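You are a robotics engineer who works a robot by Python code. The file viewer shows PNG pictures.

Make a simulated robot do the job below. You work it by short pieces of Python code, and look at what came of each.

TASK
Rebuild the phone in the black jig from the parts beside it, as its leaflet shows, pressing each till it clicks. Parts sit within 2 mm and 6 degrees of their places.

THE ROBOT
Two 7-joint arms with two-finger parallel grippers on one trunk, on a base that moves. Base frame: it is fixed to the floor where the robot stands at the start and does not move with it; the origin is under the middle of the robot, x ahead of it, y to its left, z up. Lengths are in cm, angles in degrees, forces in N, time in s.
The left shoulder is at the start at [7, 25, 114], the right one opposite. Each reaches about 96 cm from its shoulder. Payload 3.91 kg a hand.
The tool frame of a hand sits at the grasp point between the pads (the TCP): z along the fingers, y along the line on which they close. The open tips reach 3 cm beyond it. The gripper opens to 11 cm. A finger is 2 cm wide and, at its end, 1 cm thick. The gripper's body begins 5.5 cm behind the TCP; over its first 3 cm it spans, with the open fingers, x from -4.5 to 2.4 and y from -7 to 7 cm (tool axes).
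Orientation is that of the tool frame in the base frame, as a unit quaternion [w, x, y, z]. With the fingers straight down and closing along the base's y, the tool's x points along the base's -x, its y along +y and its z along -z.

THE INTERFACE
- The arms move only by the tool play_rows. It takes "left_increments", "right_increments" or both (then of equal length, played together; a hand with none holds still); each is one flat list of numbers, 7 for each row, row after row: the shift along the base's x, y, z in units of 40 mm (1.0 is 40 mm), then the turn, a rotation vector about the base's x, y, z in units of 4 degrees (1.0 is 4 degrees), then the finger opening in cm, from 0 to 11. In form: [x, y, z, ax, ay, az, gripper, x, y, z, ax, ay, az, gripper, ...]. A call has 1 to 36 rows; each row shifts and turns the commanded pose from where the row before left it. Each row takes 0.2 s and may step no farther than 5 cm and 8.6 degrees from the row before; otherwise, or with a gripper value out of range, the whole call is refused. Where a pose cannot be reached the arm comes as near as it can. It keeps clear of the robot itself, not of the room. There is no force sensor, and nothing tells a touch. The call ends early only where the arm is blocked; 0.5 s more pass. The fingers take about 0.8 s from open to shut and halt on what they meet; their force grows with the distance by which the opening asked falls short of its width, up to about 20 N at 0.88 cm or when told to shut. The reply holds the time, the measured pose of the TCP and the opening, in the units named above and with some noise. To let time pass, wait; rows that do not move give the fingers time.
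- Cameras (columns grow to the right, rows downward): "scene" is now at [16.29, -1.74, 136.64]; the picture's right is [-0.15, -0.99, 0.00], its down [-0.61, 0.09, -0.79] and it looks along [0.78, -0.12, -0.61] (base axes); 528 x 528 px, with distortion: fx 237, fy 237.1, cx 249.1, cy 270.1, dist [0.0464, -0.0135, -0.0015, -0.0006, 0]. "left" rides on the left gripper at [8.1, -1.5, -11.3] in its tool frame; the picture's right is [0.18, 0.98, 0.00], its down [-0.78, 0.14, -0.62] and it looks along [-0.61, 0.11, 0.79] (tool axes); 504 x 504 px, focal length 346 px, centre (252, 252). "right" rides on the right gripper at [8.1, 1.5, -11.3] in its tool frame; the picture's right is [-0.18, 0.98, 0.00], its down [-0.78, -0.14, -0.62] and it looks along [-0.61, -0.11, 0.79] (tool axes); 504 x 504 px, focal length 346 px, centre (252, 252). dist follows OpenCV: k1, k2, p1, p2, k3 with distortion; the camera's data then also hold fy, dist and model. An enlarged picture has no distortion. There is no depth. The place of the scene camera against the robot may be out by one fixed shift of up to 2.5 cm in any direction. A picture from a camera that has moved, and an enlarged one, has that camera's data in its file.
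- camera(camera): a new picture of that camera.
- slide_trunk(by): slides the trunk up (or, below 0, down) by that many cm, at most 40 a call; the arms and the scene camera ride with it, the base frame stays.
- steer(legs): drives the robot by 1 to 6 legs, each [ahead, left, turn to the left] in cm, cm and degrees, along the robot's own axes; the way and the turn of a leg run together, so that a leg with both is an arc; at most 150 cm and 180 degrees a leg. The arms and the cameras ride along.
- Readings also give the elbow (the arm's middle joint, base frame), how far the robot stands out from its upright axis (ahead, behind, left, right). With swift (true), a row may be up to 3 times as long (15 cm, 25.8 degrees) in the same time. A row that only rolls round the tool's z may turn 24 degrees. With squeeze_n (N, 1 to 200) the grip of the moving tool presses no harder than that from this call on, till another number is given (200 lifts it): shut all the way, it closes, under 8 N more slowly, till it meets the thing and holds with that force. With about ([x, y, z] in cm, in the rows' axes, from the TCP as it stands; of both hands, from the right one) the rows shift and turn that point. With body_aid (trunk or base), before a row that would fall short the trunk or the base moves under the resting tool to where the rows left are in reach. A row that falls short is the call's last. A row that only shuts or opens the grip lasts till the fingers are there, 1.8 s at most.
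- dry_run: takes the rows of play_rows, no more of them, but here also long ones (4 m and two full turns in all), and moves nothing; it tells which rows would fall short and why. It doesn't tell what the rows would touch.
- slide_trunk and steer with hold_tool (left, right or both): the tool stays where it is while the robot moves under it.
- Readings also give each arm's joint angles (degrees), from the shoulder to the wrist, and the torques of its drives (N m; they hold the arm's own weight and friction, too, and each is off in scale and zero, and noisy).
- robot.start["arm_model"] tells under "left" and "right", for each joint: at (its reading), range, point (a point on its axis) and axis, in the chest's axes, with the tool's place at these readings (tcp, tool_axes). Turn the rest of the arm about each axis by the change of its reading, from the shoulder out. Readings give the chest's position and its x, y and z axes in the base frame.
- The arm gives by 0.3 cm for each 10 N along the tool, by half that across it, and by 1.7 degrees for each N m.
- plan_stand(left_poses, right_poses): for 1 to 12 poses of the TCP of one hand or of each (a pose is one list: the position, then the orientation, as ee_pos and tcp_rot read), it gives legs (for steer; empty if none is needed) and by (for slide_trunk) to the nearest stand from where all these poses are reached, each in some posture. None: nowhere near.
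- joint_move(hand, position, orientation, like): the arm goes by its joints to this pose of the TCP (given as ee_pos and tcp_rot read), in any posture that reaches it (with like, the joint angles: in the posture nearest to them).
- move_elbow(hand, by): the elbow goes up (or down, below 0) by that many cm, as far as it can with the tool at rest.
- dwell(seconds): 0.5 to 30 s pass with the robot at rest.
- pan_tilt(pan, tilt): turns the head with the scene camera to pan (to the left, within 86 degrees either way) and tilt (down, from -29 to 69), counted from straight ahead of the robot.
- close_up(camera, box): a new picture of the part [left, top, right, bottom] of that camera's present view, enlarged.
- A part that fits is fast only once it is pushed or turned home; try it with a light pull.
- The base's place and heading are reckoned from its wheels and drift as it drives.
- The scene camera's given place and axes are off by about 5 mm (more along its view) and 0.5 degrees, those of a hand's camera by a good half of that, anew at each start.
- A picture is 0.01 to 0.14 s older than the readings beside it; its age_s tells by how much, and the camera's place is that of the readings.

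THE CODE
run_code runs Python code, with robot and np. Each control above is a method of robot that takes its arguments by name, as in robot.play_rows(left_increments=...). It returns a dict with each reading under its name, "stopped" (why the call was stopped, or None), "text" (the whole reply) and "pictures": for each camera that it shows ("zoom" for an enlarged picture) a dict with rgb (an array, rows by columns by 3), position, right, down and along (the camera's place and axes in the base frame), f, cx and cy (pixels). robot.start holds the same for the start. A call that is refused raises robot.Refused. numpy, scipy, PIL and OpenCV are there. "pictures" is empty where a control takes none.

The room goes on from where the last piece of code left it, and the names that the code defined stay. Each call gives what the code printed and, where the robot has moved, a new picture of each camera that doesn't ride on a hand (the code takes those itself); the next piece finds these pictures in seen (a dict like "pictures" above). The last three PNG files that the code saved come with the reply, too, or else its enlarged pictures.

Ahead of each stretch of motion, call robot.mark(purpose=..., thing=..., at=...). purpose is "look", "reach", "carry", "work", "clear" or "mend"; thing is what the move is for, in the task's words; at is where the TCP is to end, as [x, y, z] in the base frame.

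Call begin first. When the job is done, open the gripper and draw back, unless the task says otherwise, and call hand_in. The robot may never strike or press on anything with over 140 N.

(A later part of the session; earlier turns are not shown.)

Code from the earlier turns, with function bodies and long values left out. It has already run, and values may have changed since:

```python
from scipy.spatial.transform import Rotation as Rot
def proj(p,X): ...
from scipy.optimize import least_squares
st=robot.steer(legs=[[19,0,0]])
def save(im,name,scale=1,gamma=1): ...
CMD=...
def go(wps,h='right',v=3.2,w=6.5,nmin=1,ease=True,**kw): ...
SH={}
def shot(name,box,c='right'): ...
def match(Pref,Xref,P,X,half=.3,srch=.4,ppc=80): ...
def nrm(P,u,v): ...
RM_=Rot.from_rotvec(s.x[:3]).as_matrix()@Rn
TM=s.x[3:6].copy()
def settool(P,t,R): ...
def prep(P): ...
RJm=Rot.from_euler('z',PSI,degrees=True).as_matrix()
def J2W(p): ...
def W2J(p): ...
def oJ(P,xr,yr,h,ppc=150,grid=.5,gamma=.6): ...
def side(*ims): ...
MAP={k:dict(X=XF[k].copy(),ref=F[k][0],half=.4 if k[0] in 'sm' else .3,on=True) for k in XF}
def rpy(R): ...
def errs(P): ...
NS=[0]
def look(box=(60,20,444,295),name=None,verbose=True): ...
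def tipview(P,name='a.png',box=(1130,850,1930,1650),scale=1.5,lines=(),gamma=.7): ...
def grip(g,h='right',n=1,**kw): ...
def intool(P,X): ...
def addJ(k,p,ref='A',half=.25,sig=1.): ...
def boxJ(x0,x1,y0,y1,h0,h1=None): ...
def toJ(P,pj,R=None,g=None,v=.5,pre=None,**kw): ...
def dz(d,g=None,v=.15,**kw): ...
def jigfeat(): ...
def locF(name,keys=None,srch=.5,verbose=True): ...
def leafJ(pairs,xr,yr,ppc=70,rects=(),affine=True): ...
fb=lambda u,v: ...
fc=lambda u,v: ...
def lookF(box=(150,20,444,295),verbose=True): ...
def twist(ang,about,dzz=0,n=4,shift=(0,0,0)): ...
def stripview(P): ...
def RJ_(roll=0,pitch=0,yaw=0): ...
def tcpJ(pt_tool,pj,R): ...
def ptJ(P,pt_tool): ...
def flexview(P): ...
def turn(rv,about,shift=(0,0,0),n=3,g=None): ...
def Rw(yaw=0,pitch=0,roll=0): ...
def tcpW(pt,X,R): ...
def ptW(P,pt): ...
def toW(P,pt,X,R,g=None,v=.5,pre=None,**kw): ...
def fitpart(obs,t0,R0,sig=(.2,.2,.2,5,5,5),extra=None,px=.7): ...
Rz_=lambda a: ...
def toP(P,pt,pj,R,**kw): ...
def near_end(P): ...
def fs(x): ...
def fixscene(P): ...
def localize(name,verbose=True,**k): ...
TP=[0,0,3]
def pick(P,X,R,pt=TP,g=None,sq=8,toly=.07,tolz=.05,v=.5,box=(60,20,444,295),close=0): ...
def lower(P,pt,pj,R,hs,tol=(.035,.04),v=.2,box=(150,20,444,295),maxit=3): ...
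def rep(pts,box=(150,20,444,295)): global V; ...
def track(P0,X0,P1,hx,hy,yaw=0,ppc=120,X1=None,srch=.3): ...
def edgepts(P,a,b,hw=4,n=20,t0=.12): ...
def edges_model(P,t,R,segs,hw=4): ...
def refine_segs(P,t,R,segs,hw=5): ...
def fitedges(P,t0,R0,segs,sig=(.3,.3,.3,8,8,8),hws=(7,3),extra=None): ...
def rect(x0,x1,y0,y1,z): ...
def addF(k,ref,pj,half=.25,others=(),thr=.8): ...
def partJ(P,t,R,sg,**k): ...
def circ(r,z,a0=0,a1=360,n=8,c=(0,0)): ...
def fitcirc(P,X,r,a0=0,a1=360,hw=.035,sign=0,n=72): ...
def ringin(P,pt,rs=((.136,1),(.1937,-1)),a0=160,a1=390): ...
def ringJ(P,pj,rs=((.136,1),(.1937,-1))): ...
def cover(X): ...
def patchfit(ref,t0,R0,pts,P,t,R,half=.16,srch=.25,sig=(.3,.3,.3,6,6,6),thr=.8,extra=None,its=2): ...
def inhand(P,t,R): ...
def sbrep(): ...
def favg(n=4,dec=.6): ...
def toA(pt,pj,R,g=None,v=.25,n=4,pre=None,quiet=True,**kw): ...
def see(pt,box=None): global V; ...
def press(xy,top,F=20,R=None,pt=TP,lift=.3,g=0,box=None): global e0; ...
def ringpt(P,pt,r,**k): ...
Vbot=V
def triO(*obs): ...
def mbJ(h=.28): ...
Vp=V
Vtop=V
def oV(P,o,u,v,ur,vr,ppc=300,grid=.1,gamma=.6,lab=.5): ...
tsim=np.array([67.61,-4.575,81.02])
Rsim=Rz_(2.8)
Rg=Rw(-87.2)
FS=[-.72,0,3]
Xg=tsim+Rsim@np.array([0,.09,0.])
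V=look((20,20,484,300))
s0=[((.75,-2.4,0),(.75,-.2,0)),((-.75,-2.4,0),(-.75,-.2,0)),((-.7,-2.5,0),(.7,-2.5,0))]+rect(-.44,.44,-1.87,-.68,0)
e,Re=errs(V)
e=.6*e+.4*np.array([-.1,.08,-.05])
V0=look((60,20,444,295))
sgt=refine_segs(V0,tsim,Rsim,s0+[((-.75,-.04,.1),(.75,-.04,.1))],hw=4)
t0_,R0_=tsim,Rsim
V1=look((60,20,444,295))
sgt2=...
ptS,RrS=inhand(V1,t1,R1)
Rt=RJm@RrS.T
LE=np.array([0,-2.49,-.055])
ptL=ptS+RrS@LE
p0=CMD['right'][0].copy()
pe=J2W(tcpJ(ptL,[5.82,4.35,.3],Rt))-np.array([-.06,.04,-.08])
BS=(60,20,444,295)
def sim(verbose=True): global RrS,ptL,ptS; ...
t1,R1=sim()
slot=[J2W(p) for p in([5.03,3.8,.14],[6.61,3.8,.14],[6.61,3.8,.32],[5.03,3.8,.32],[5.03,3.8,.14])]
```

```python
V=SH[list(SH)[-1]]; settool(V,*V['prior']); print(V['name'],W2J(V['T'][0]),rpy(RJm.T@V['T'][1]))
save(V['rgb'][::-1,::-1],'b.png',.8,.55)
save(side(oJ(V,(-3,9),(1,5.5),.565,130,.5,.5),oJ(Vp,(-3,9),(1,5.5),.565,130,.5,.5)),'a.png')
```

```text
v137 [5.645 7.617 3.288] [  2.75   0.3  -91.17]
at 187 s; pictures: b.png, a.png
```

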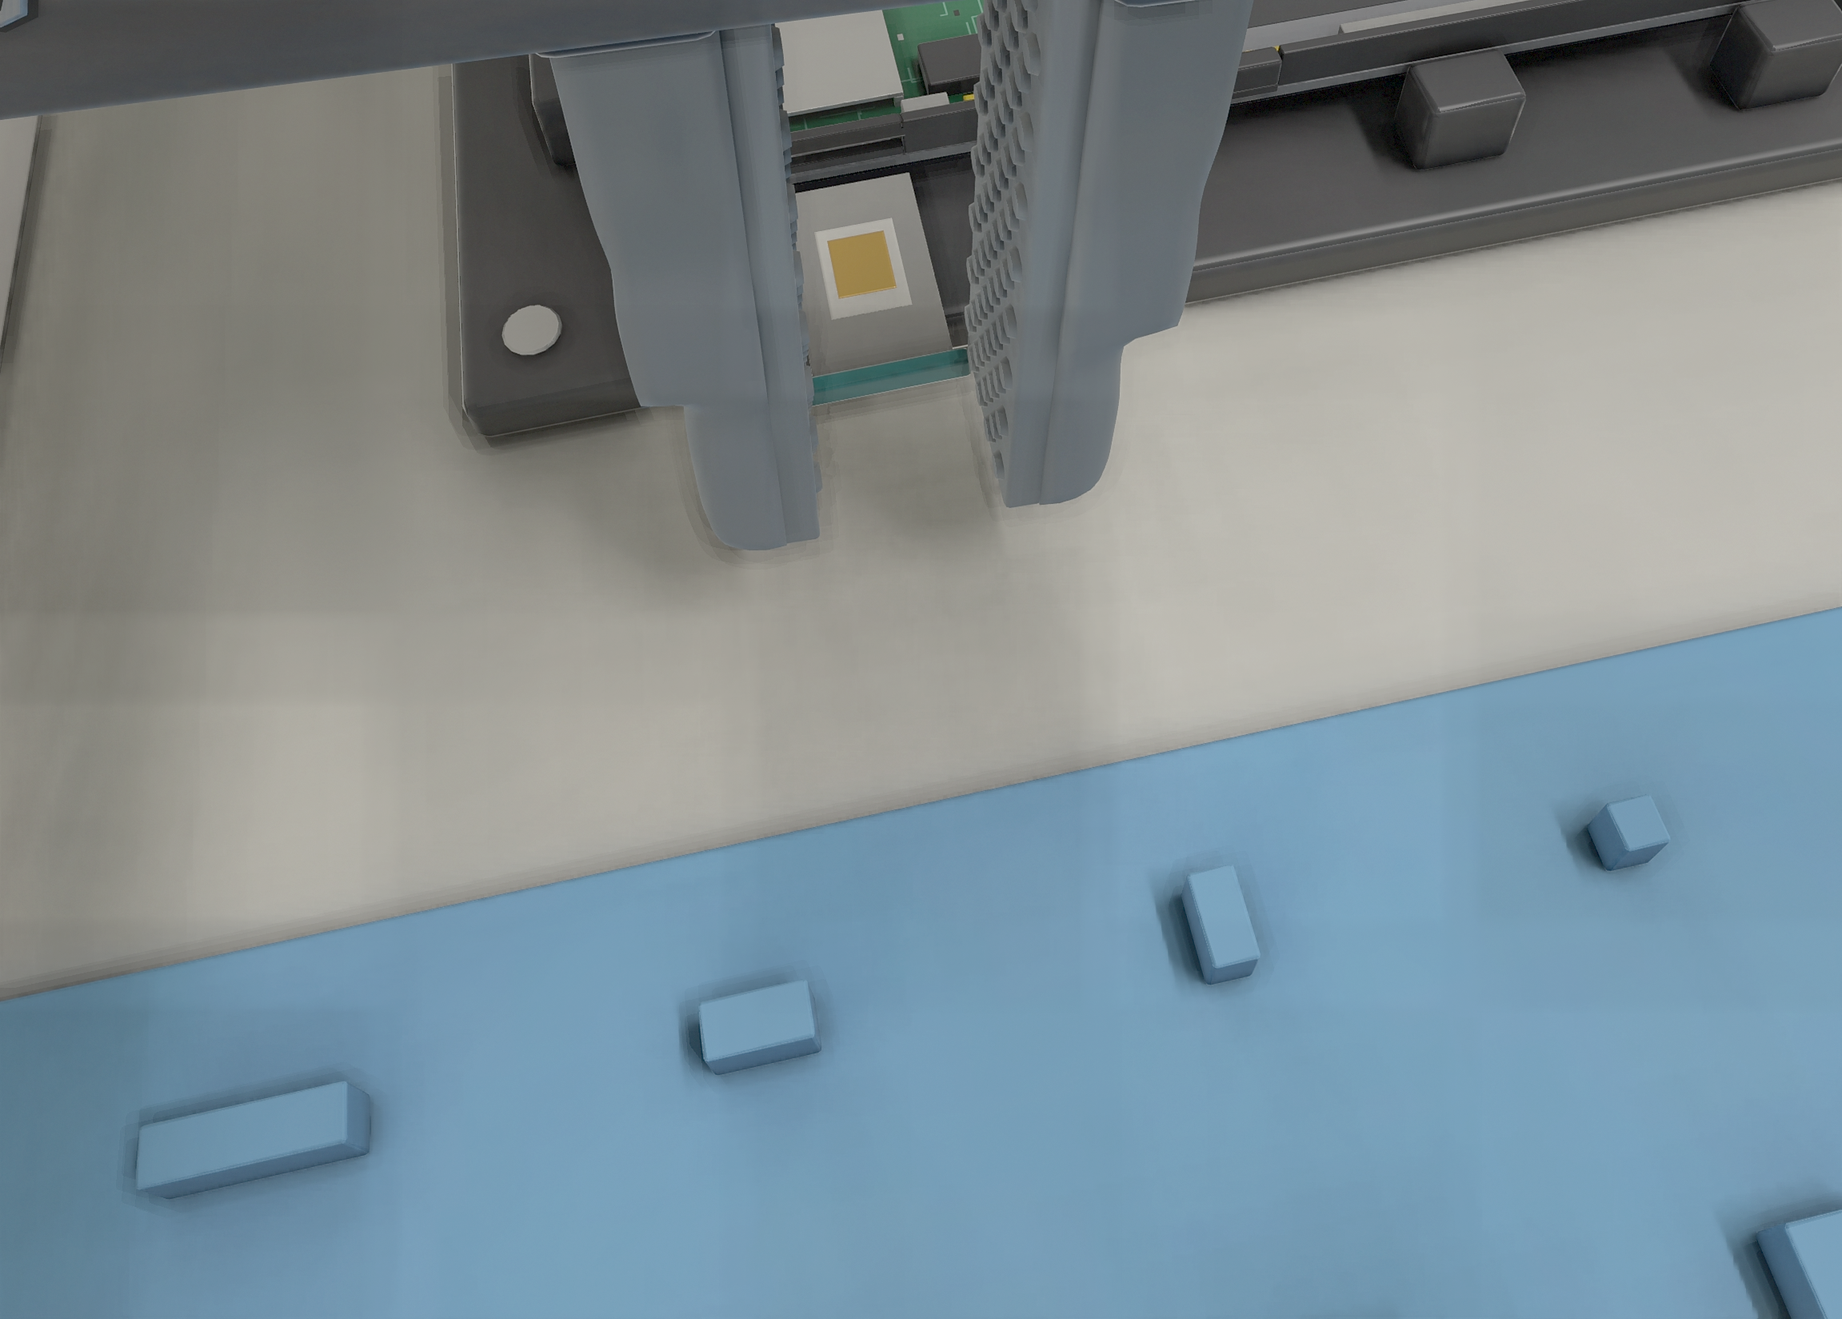

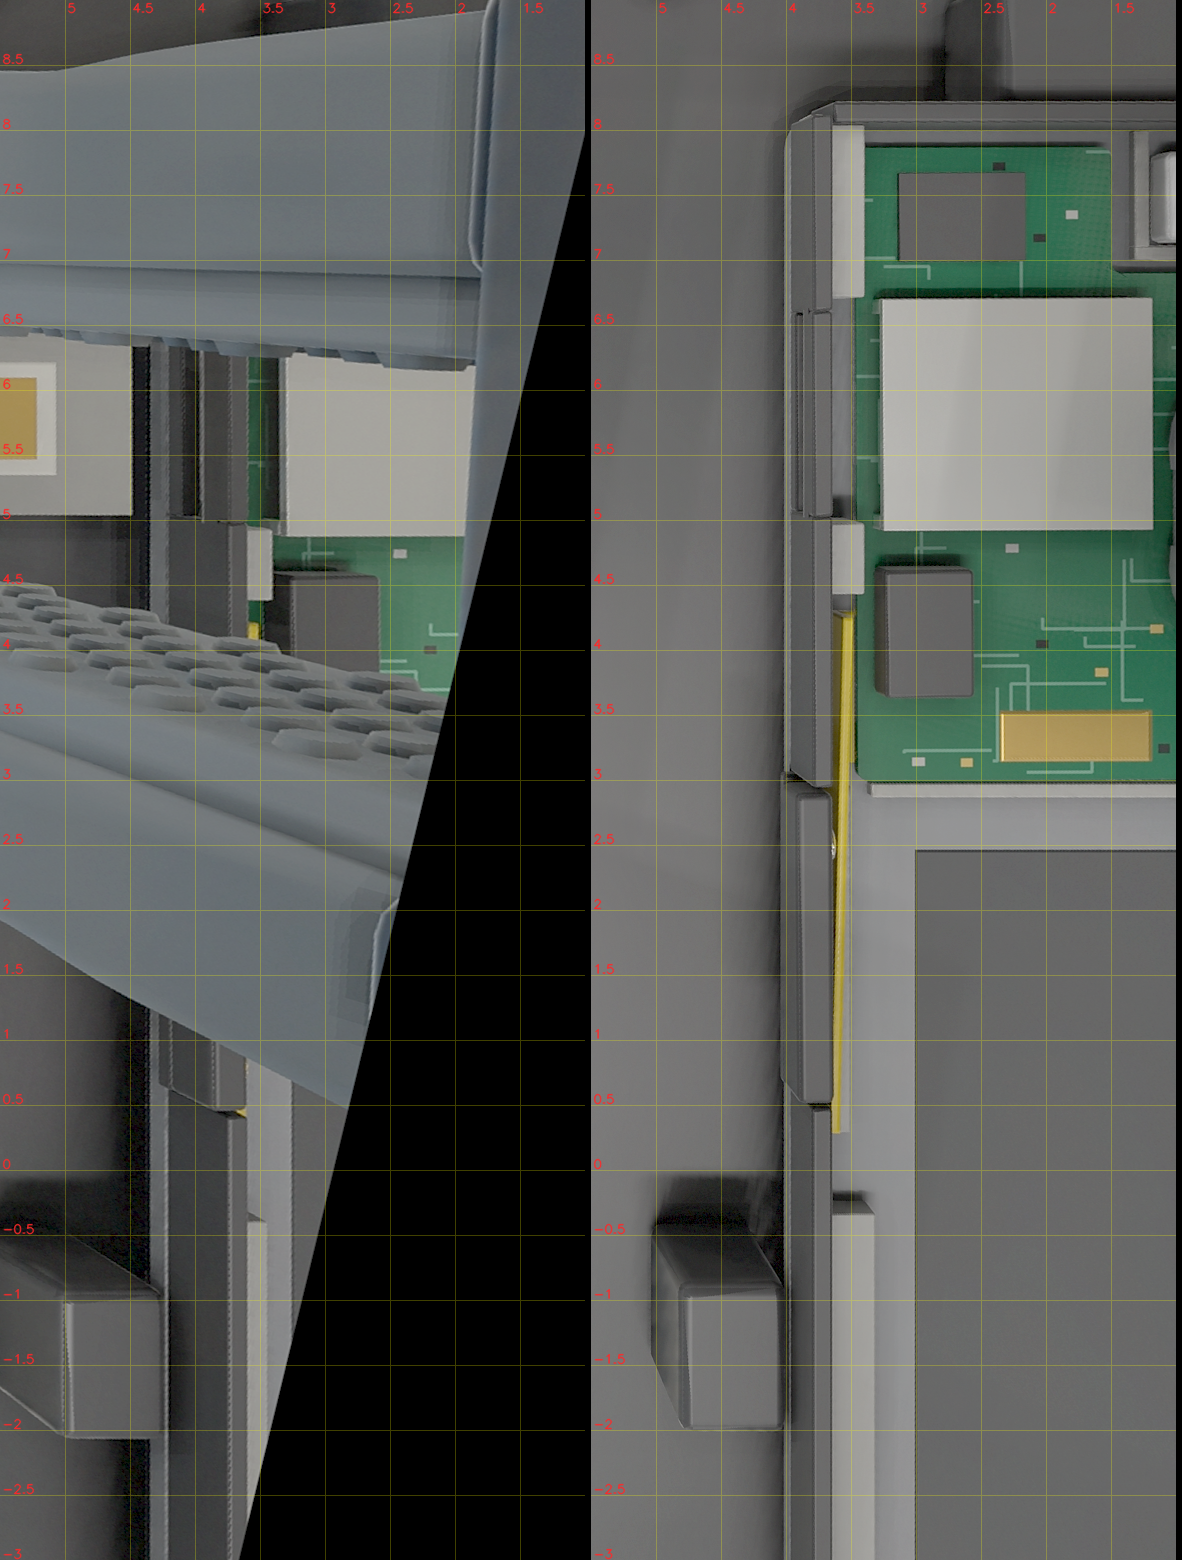

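```python
def snap(box):
    NS[0]+=1; name='v%d'%NS[0]; P=shot(name,list(box)); P['name']=name; prep(P); return P
V=snap((0,130,444,345))
save(V['rgb'][::-1,::-1],'b.png',.72,.55)
save(side(oJ(V,(-8.5,7),(1.2,5),.3,110,.5,.5),oJ(Vtop,(-8.5,7),(1.2,5),.3,110,.5,.5)),'a.png')
```

```text
at 187 s; pictures: b.png, a.png
```

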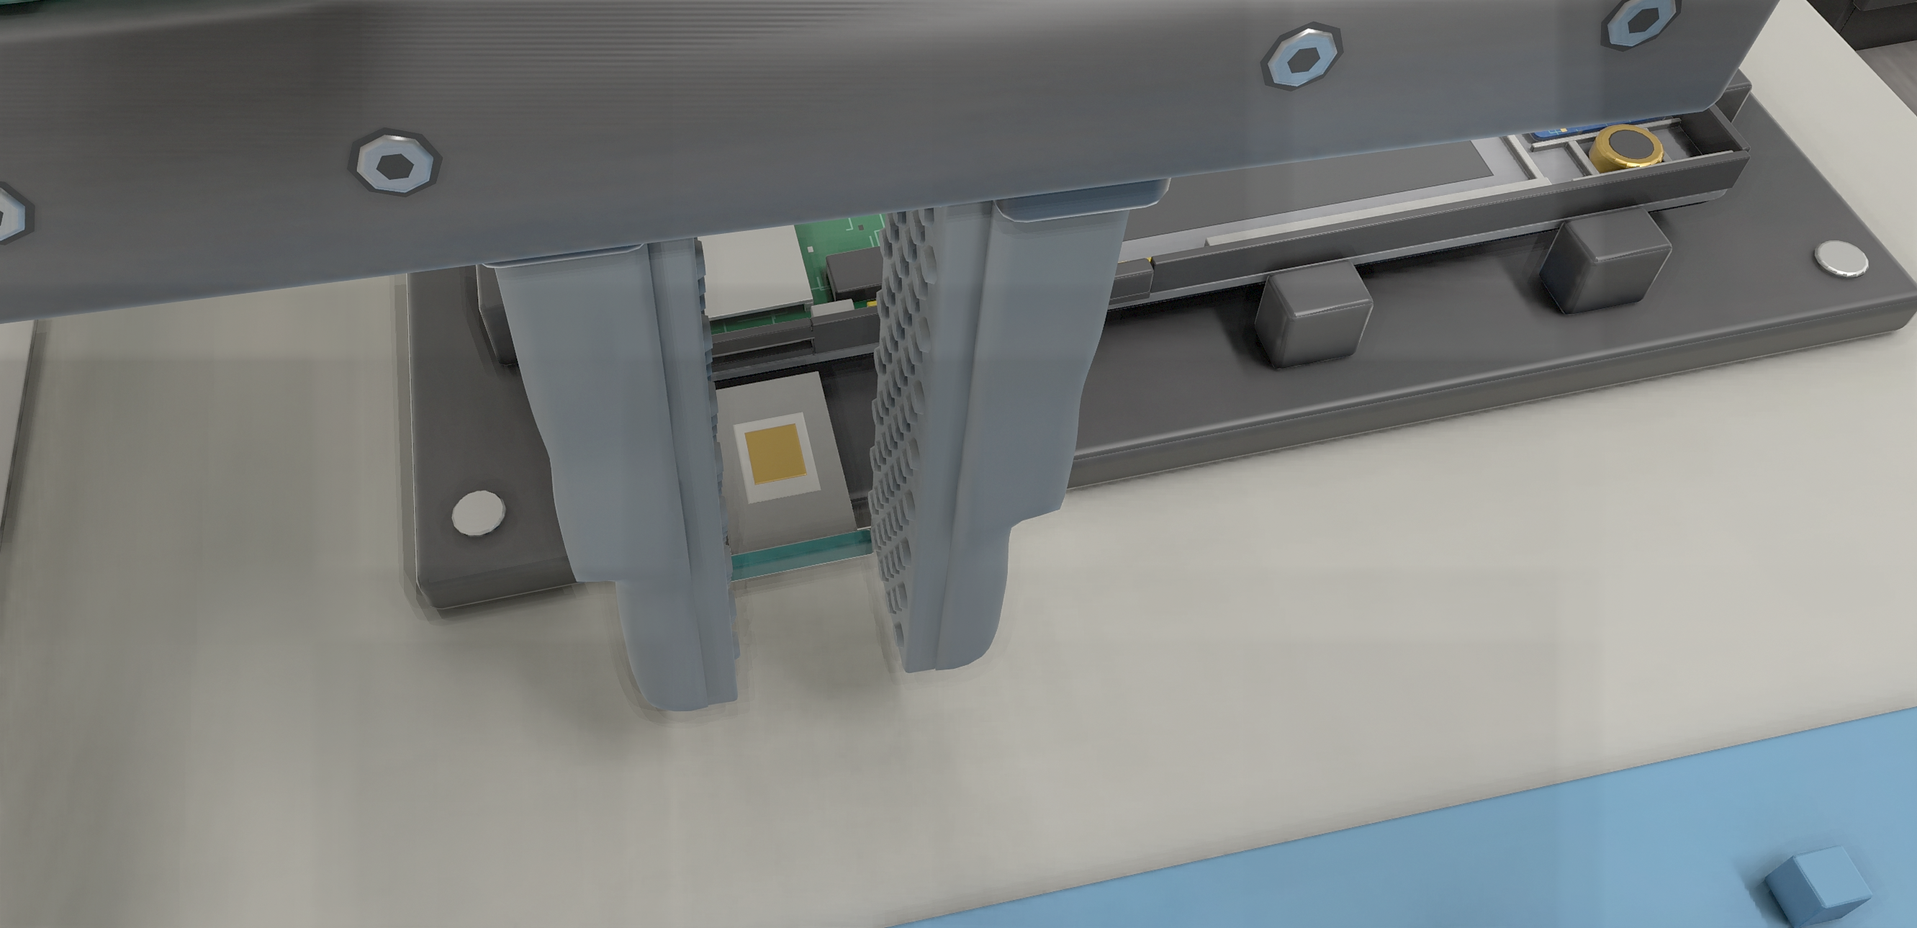

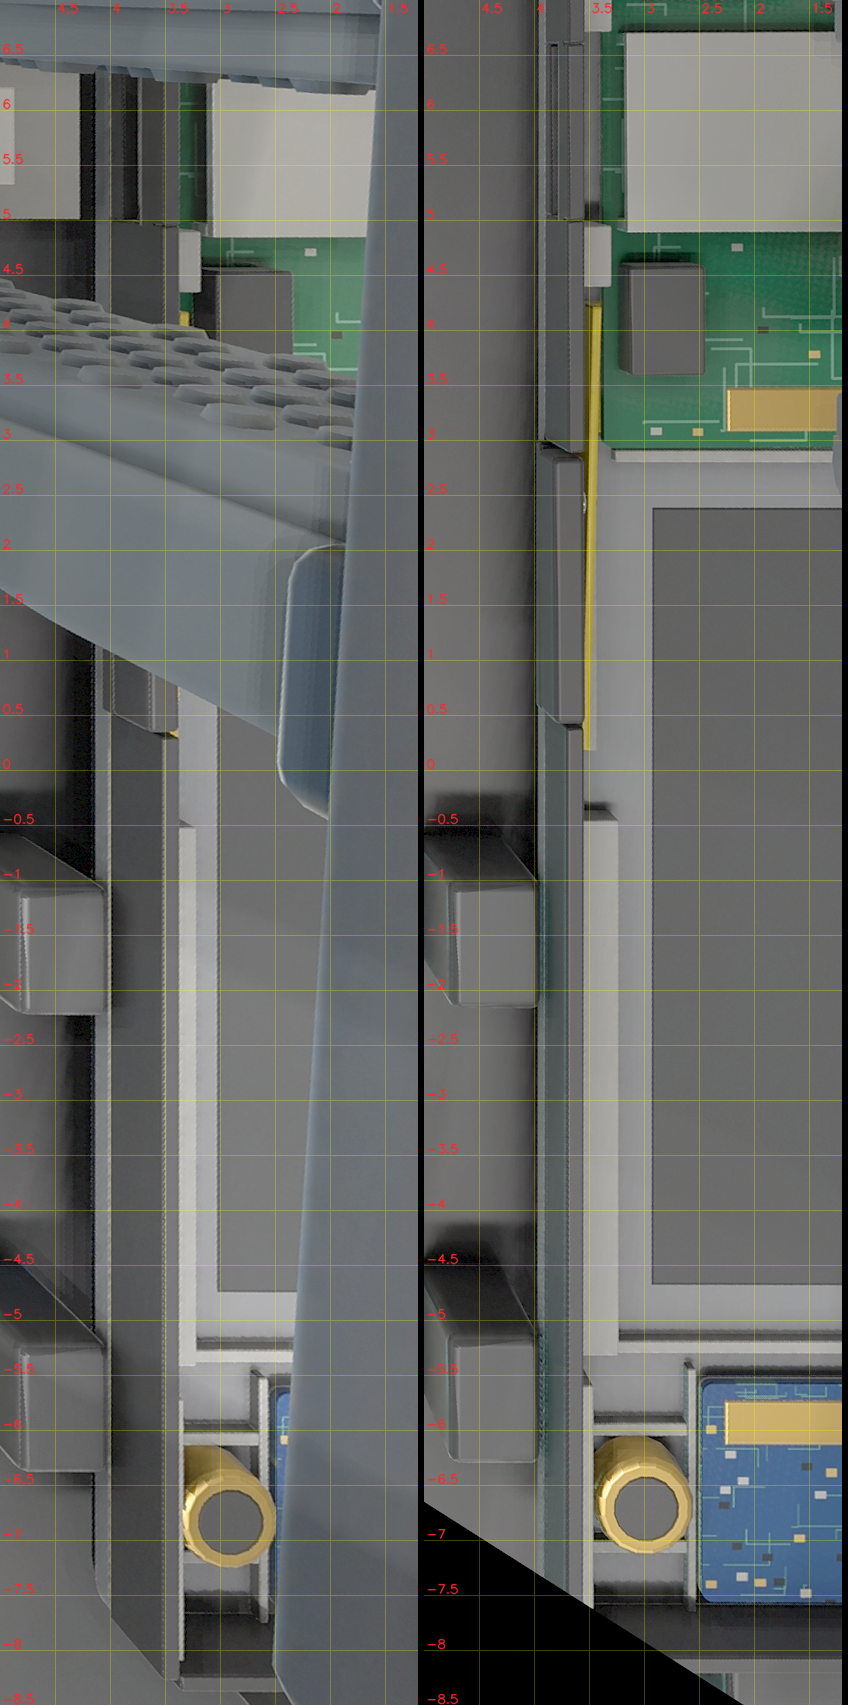

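```python
def locG(P,feats,jig=(),srch=.25,thr=.8,verbose=True):
    """feats: (ref, J point, half) fixed to the phone; jig: the same for things fixed to the table"""
    t0,R0=P['prior']; settool(P,t0,R0); c0=J2W([0,0,0])
    for sr in(srch,.08):
        ob=[]; sc=[]
        for i,(ref,pj,hf) in enumerate(list(feats)+list(jig)):
            X=J2W(pj); Y,s_=match(ref,X,P,X,half=hf,srch=sr if i<len(feats) else .25); sc.append(round(float(s_),2) if s_ is not None else None)
            if Y is not None and s_>thr: ob.append((X,nrm(P,*proj(P,Y)),i>=len(feats)))
        Xs=np.array([o[0] for o in ob]); uv=np.array([o[1] for o in ob]); jg=np.array([o[2] for o in ob])
        def f(x):
            R=Rot.from_rotvec(np.radians(x[3:6])).as_matrix()@R0; c=t0+x[:3]+R@TM; X=Xs.copy(); X[jg]=(X[jg]-c0)@Rz_(x[8]).T+c0+[x[6],x[7],0]
            q=(X-c)@(R@RM_); return np.r_[((q[:,:2]/q[:,2:]-uv)*P['f']/.5).ravel(),x[:3]/[.15,.15,.06],x[3:6]/[.25,.25,.5],x[6:8]/.05,x[8]/.4]
        s=least_squares(f,np.zeros(9),loss='soft_l1',f_scale=1.5)
        settool(P,t0+s.x[:3],Rot.from_rotvec(np.radians(s.x[3:6])).as_matrix()@R0)
    if verbose: print('loc',sc,'res',(np.linalg.norm(s.fun[:-9].reshape(-1,2),axis=1)*.5).round(1),'d',s.x.round(2),'sd',np.sqrt(np.diag(np.linalg.inv(s.jac.T@s.jac)))[:6].round(3))
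Xs1=W2J(fitcirc(Vtop,MAP['s1']['X'],.4,hw=.1)[0]); print(Xs1,W2J(MAP['s1']['X']))
FSI=[(Vtop,(4.72,2.1,.14),.13),(Vp,(4.0,1.82,.14),.22),(Vtop,(-6.69,3.0,.35),.34),(Vtop,(-4.92,2.75,0),.2),(Vp,(3.68,1.9,.14),.12),(SH['A'],(-4.92,2.75,0),.2)]
JSI=[(Vtop,W2J(MAP['s1']['X']),.55),(Vbot,W2J(MAP['s3']['X']),.55)]
BS=(0,130,444,300)
def sim(new=True):
    global ptS,RrS,ptL,V
    if new: V=snap(BS)
    locG(V,FSI,JSI); tt,Rr_=V['T']; t1,R1=fitedges(V,tt+Rr_@ptS,Rr_@RrS,sgv,hws=(5,3),sig=(.05,.05,.05,2,2,2)); ptS,RrS=inhand(V,t1,R1); ptL=ptS+RrS@LE
    print('t',st['time'],'lead',W2J(t1+R1@LE),'cap',W2J(t1),Rot.from_matrix(RJm.T@R1).as_euler('xyz',degrees=True).round(2),'e',errs(V)[0]); return t1,R1
sgv=sgt2
t1,R1=sim(False)
slot=[J2W(p) for p in([5.03,3.8,.14],[6.61,3.8,.14],[6.61,3.8,.32],[5.03,3.8,.32],[5.03,3.8,.14])]
def simview(): tipview(V,'a.png',box=(1330,1260,1780,1760),scale=3,gamma=.5,lines=[(slot,(255,0,0))])
simview()
```

```text
[ 9.536  4.528 -1.03 ] [ 9.41   4.529 -1.03 ]
loc [0.97, 0.76, 0.95, 1.0, 0.4, 0.99, 0.97, 0.94] res [2.9 0.3 0.2 1.4 0.6 0.8] d [-0.03  0.03 -0.11 -0.56 -0.29  0.32 -0.01 -0.04  0.34] sd [0.03  0.058 0.054 0.453 0.217 0.206]
edges d [ 0.002  0.019  0.029  0.117  0.038 -0.041] sd [0.001 0.007 0.011 0.061 0.151 0.054] res 0.31
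in hand [-0.798  0.003  2.897] [-0.33  3.08 91.03]
t 186.7 lead [5.765 4.349 0.257] cap [5.756 6.84  0.284] [-0.65  0.07  0.19] e [-0.129  0.056 -0.191]
at 187 s; pictures: a.png
```

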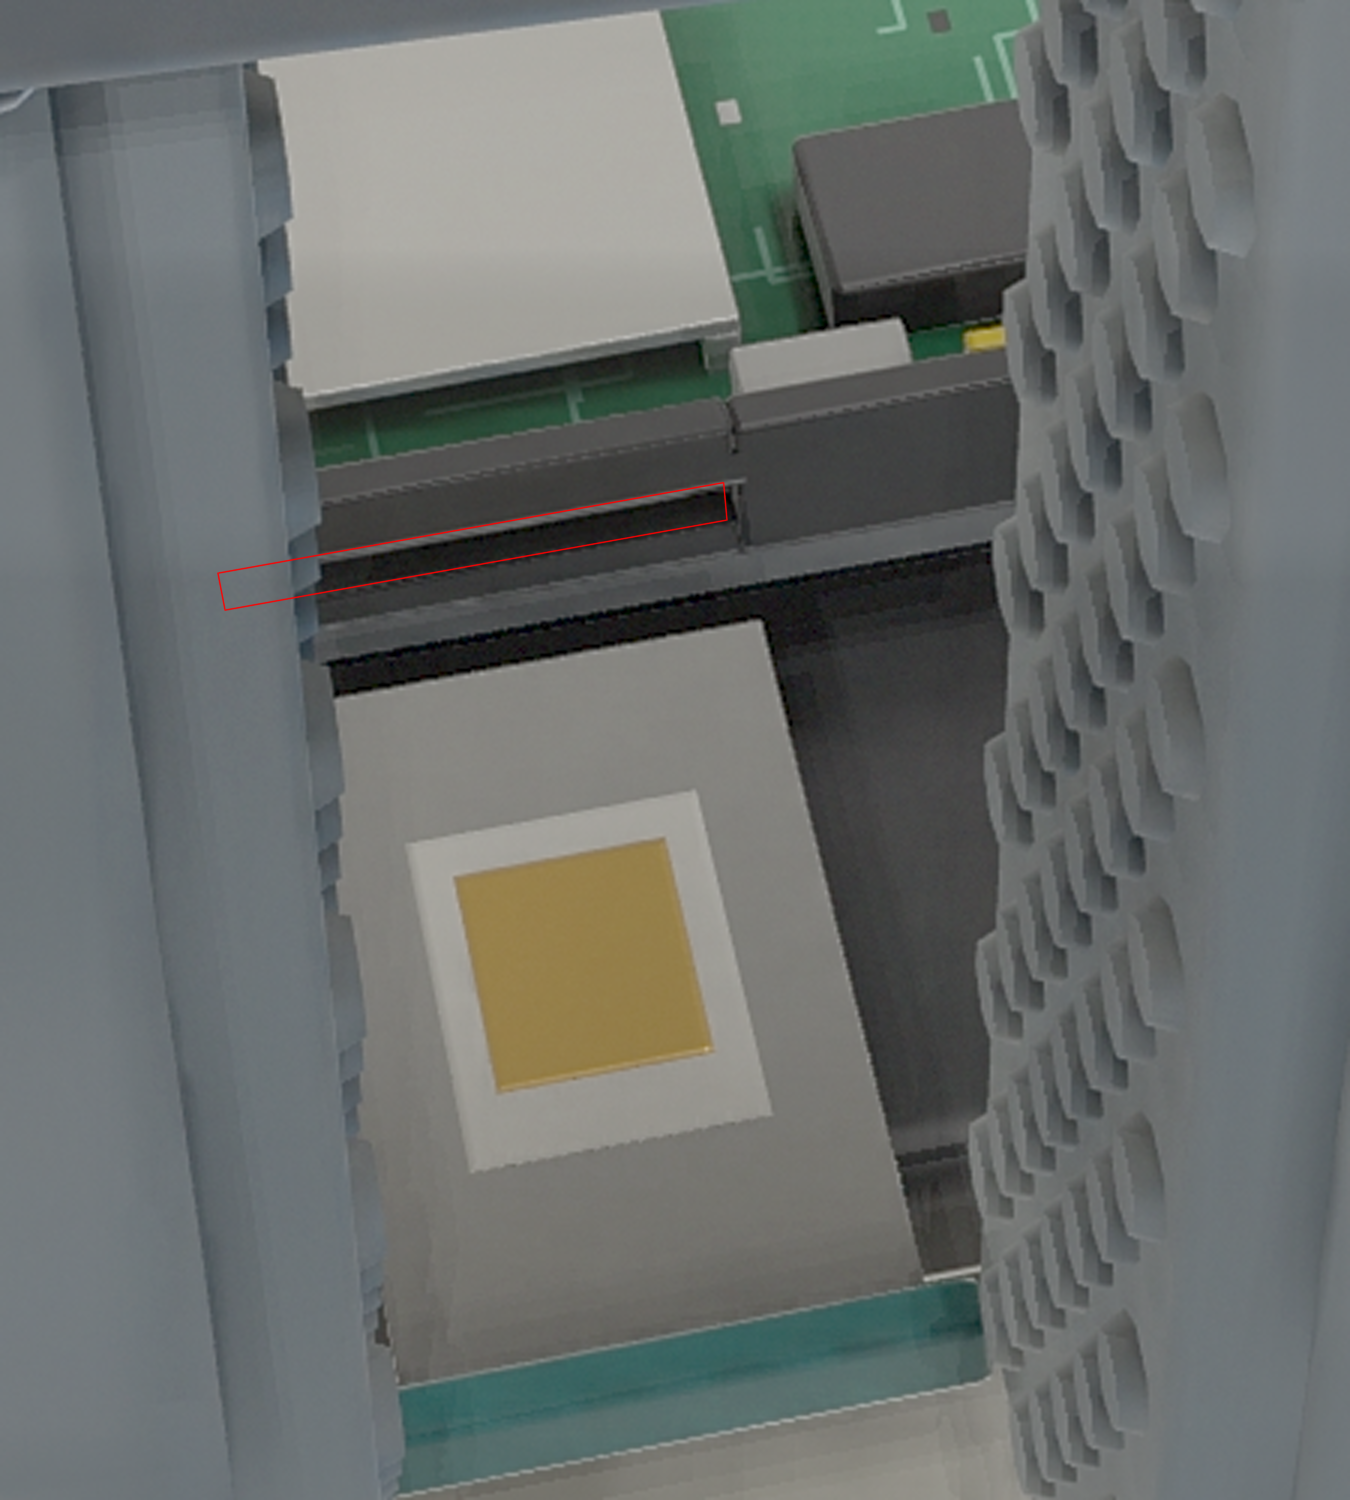

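```python
rs=refine_segs(V,t1,R1,sgv,hw=3)
for (a,b),(c,d) in zip(sgv,rs): print(np.round(a,2),np.round(np.array(c)-a,3)[:2],np.round(np.array(d)-b,3)[:2])
FSI=[(Vtop,(4.72,2.1,.14),.13),(Vp,(4.72,2.1,.14),.13),(Vp,(4.0,1.82,.14),.14),(Vtop,(4.0,1.82,.14),.14),(Vtop,(4.76,2.8,.14),.1),(Vtop,(-6.69,3.0,.35),.34),(Vtop,(-4.92,2.75,0),.2),(SH['A'],(-4.92,2.75,0),.2),(Vp,(-4.92,2.75,0),.2)]
locG(V,FSI,(),thr=.7); print(W2J(V['T'][0]))
for ref,pj,hf in FSI+JSI:
    X=J2W(pj); Y,s_=match(ref,X,V,X,half=hf,srch=.2); print(ref['name'] if 'name' in ref else '',pj,None if Y is None else (W2J(Y)-pj).round(3),s_)
tt,Rr_=V['T']; print(ptJ(V,ptL))
```

```text
[-0.75 -2.4   0.  ] [0. 0.] [0.002 0.   ]
[-0.7  -2.48  0.  ] [0. 0.] [0.    0.005]
[-0.44 -1.89  0.  ] [-0.    -0.001] [-0.    -0.001]
[ 0.44 -1.89  0.  ] [ 0.001 -0.   ] [ 0.002 -0.   ]
[ 0.44 -0.69  0.  ] [-0.    -0.009] [-0.    -0.011]
[-0.44 -0.69  0.  ] [0. 0.] [0. 0.]
[-0.31 -1.73  0.01] [ 0.    -0.002] [ 0.    -0.001]
[ 0.32 -1.74  0.01] [-0.003 -0.   ] [-0. -0.]
[ 0.32 -0.95  0.01] [-0.     0.007] [-0.001  0.022]
[-0.32 -0.94  0.01] [-0. -0.] [-0.001 -0.   ]
[-0.7   0.03  0.1 ] [ 0. -0.] [-0.     0.003]
loc [0.98, 0.99, 0.97, 0.86, 0.86, 0.95, 0.99, 0.99, 0.99] res [0.3 0.2 0.2 0.3 1.2 1.1 0.6 1.  0.8] d [ 0.02  0.02 -0.04  0.   -0.13  0.17  0.    0.    0.  ] sd [0.023 0.037 0.041 0.21  0.175 0.165]
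[5.669 7.639 3.25 ]
v133 (4.72, 2.1, 0.14) [0.003 0.001 0.   ] 0.9831321835517883
v132 (4.72, 2.1, 0.14) [ 0.    -0.002  0.   ] 0.9925662279129028
v132 (4.0, 1.82, 0.14) [ 0.    -0.003  0.   ] 0.970995306968689
v133 (4.0, 1.82, 0.14) [0.002 0.002 0.   ] 0.8625256419181824
v133 (4.76, 2.8, 0.14) [-0.011  0.001  0.   ] 0.8619707226753235
v133 (-6.69, 3.0, 0.35) [-0.012 -0.006 -0.   ] 0.9466033577919006
v133 (-4.92, 2.75, 0) [-0.006 -0.001  0.   ] 0.9934476017951965
 (-4.92, 2.75, 0) [0.012 0.005 0.   ] 0.9940541386604309
v132 (-4.92, 2.75, 0) [0.009 0.002 0.   ] 0.9945073127746582
v133 [ 9.41   4.529 -1.03 ] [0.012 0.005 0.   ] 0.9689931869506836
v121 [-9.434  4.599 -1.03 ] [-0.094 -0.09   0.   ] 0.9414492845535278
[5.805 4.364 0.301]
at 187 s; pictures: none, as the robot has not moved
```

```python
JSI=[(Vtop,W2J(MAP['s1']['X']),.55)]
sgv=[s for i,s in enumerate(sgt2) if i not in(4,8)]
t1,R1=sim(False)
q=W2J(t1+R1@LE); Rt=RJm@RrS.T
e,Re=errs(V)
go([(CMD['right'][0]+RJm@(np.array([5.82,3.86,.235])-q),None,None)],v=.3,quiet=True)
t1,R1=sim(); simview()
```

```text
loc [0.98, 0.99, 0.97, 0.86, 0.86, 0.95, 0.99, 0.99, 0.99, 0.97] res [0.3 0.2 0.2 0.3 1.2 1.1 0.6 1.  0.8 0. ] d [ 0.02  0.02 -0.04  0.   -0.12  0.16  0.01  0.01 -0.01] sd [0.022 0.035 0.04  0.21  0.169 0.159]
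edges d [ 0.     0.003  0.004 -0.001  0.005  0.001] sd [0.001 0.007 0.011 0.06  0.152 0.053] res 0.11
in hand [-0.795  0.004  2.894] [-0.33  3.09 91.03]
t 186.7 lead [5.806 4.364 0.302] cap [5.805 6.854 0.354] [-0.08  0.22  0.02] e [-0.07   0.042 -0.116]
loc [0.98, 0.99, 0.97, 0.86, 0.86, 0.0, 0.0, 0.0, 0.0, 0.97] res [0.4 0.3 0.2 0.3 0.6 0. ] d [ 0.05 -0.02 -0.01 -0.02  0.05 -0.21  0.02 -0.   -0.11] sd [0.03  0.043 0.047 0.216 0.234 0.267]
edges d [ 0.     0.004  0.007  0.069 -0.071 -0.002] sd [0.001 0.007 0.011 0.061 0.154 0.052] res 0.13
in hand [-0.791  0.005  2.886] [-0.26  3.01 91.03]
t 187.6 lead [5.817 3.952 0.271] cap [5.83  6.442 0.323] [-0.06  0.26 -0.31] e [-0.054  0.134 -0.087]
at 188 s; pictures: scene, a.png
```

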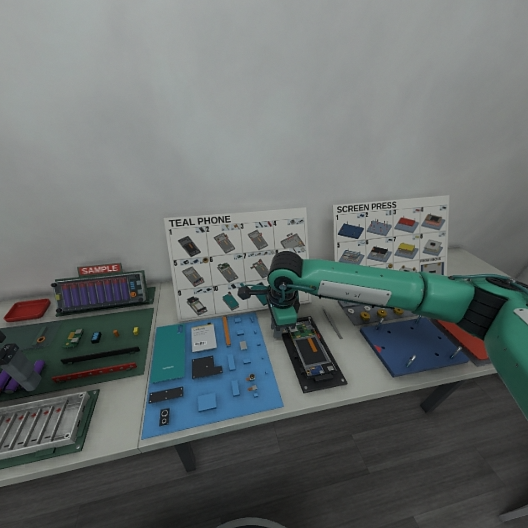

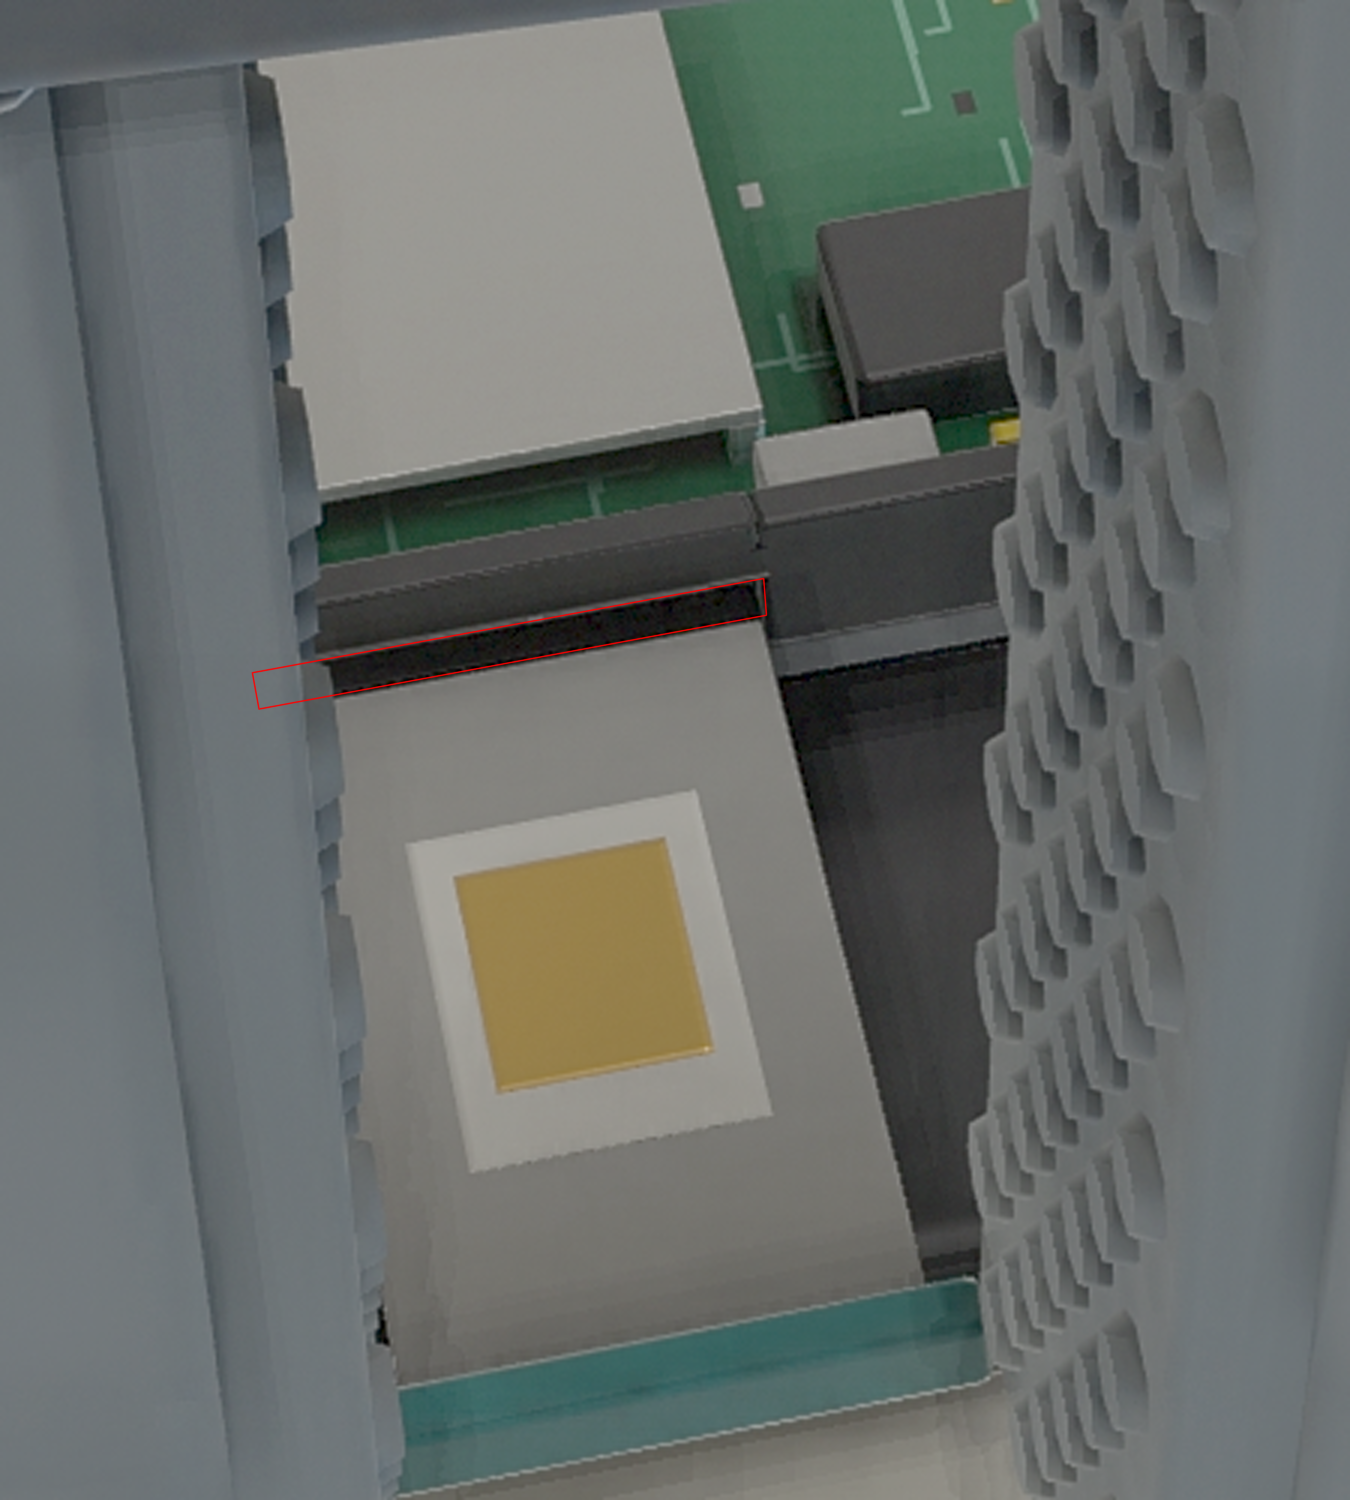

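```python
BS=(0,130,444,345)
t1,R1=sim(); print(V['prior'][0]-V['cmd'][0], V['tcp'][0]-V['cmd'][0], np.array(st['right_ee_pos'])-V['cmd'][0])
simview()
```

```text
loc [0.98, 0.99, 0.97, 0.85, 0.87, 0.95, 0.99, 0.99, 0.99, 0.97] res [0.3 0.2 0.3 0.3 1.3 1.1 0.5 1.1 0.8 0. ] d [ 0.01 -0.03 -0.02 -0.   -0.05  0.12  0.01  0.01 -0.01] sd [0.02  0.033 0.037 0.209 0.161 0.148]
edges d [-0.    -0.001 -0.003 -0.022  0.018  0.006] sd [0.001 0.007 0.011 0.061 0.156 0.052] res 0.13
in hand [-0.793  0.004  2.889] [-0.28  3.03 91.04]
t 187.6 lead [5.803 3.946 0.26 ] cap [5.802 6.437 0.312] [-0.06  0.18  0.03] e [-0.091  0.126 -0.096]
[-0.104  0.158 -0.08 ] [-0.128  0.179 -0.137] [-0.128  0.179 -0.137]
at 188 s; pictures: a.png
```

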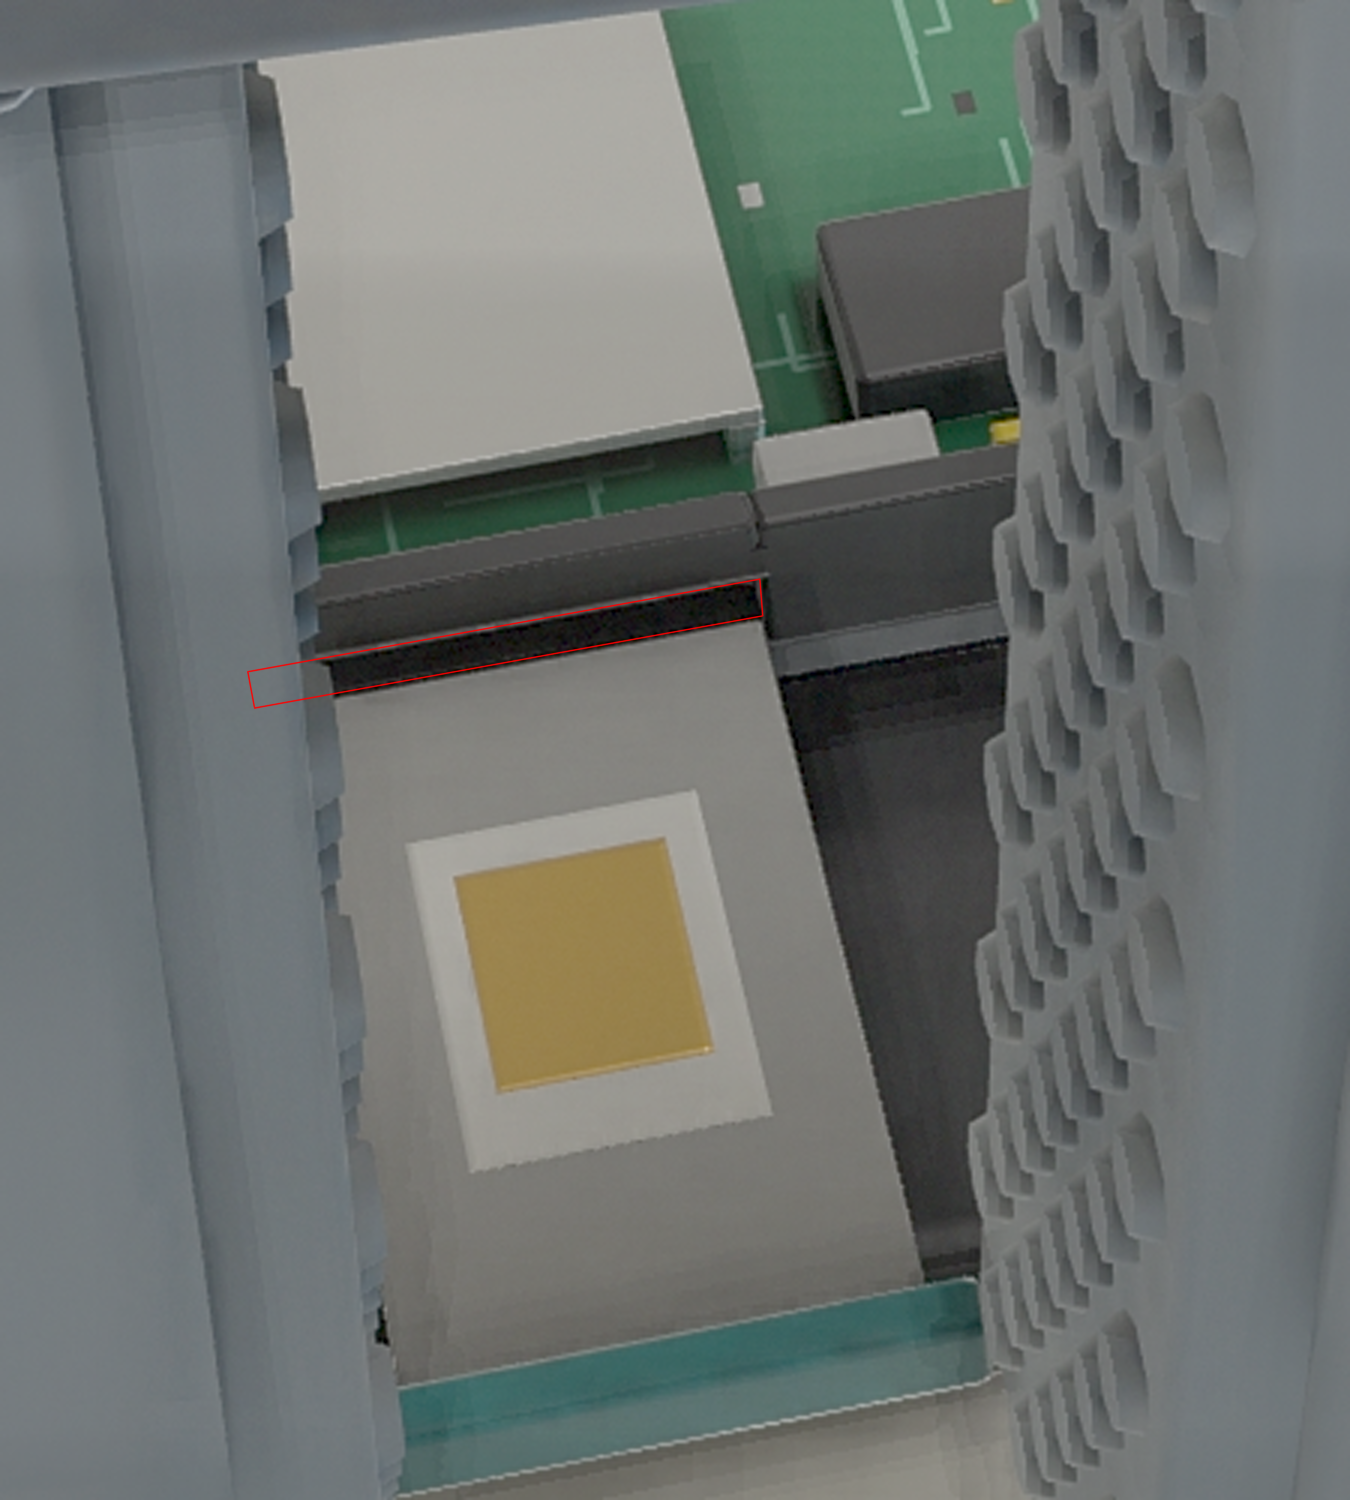

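```python
robot.mark(purpose='work',thing='SIM tray',at=J2W(tcpJ(ptS,[5.82,4.2,.28],Rt)).round(2).tolist())
go([(CMD['right'][0]+RJm@np.array([.013,-.27,-.018]),None,None)],v=.3,quiet=True)
t1,R1=sim(); simview()
```

```text
loc [0.98, 0.99, 0.97, 0.86, 0.87, 0.95, 0.99, 0.99, 1.0, 0.97] res [0.3 0.2 0.3 0.3 1.3 1.  0.6 1.  0.8 0. ] d [-0.04 -0.04 -0.04 -0.   -0.16  0.08  0.01  0.   -0.04] sd [0.02  0.034 0.04  0.213 0.174 0.155]
edges d [-0.001 -0.004 -0.007 -0.117  0.307  0.031] sd [0.001 0.007 0.011 0.06  0.159 0.053] res 0.12
in hand [-0.796  0.003  2.896] [-0.39  3.35 91.07]
t 188.1 lead [5.803 3.589 0.287] cap [5.802 6.079 0.338] [-0.08  0.45  0.04] e [-0.1    0.038 -0.044]
at 188 s; pictures: scene, a.png
```

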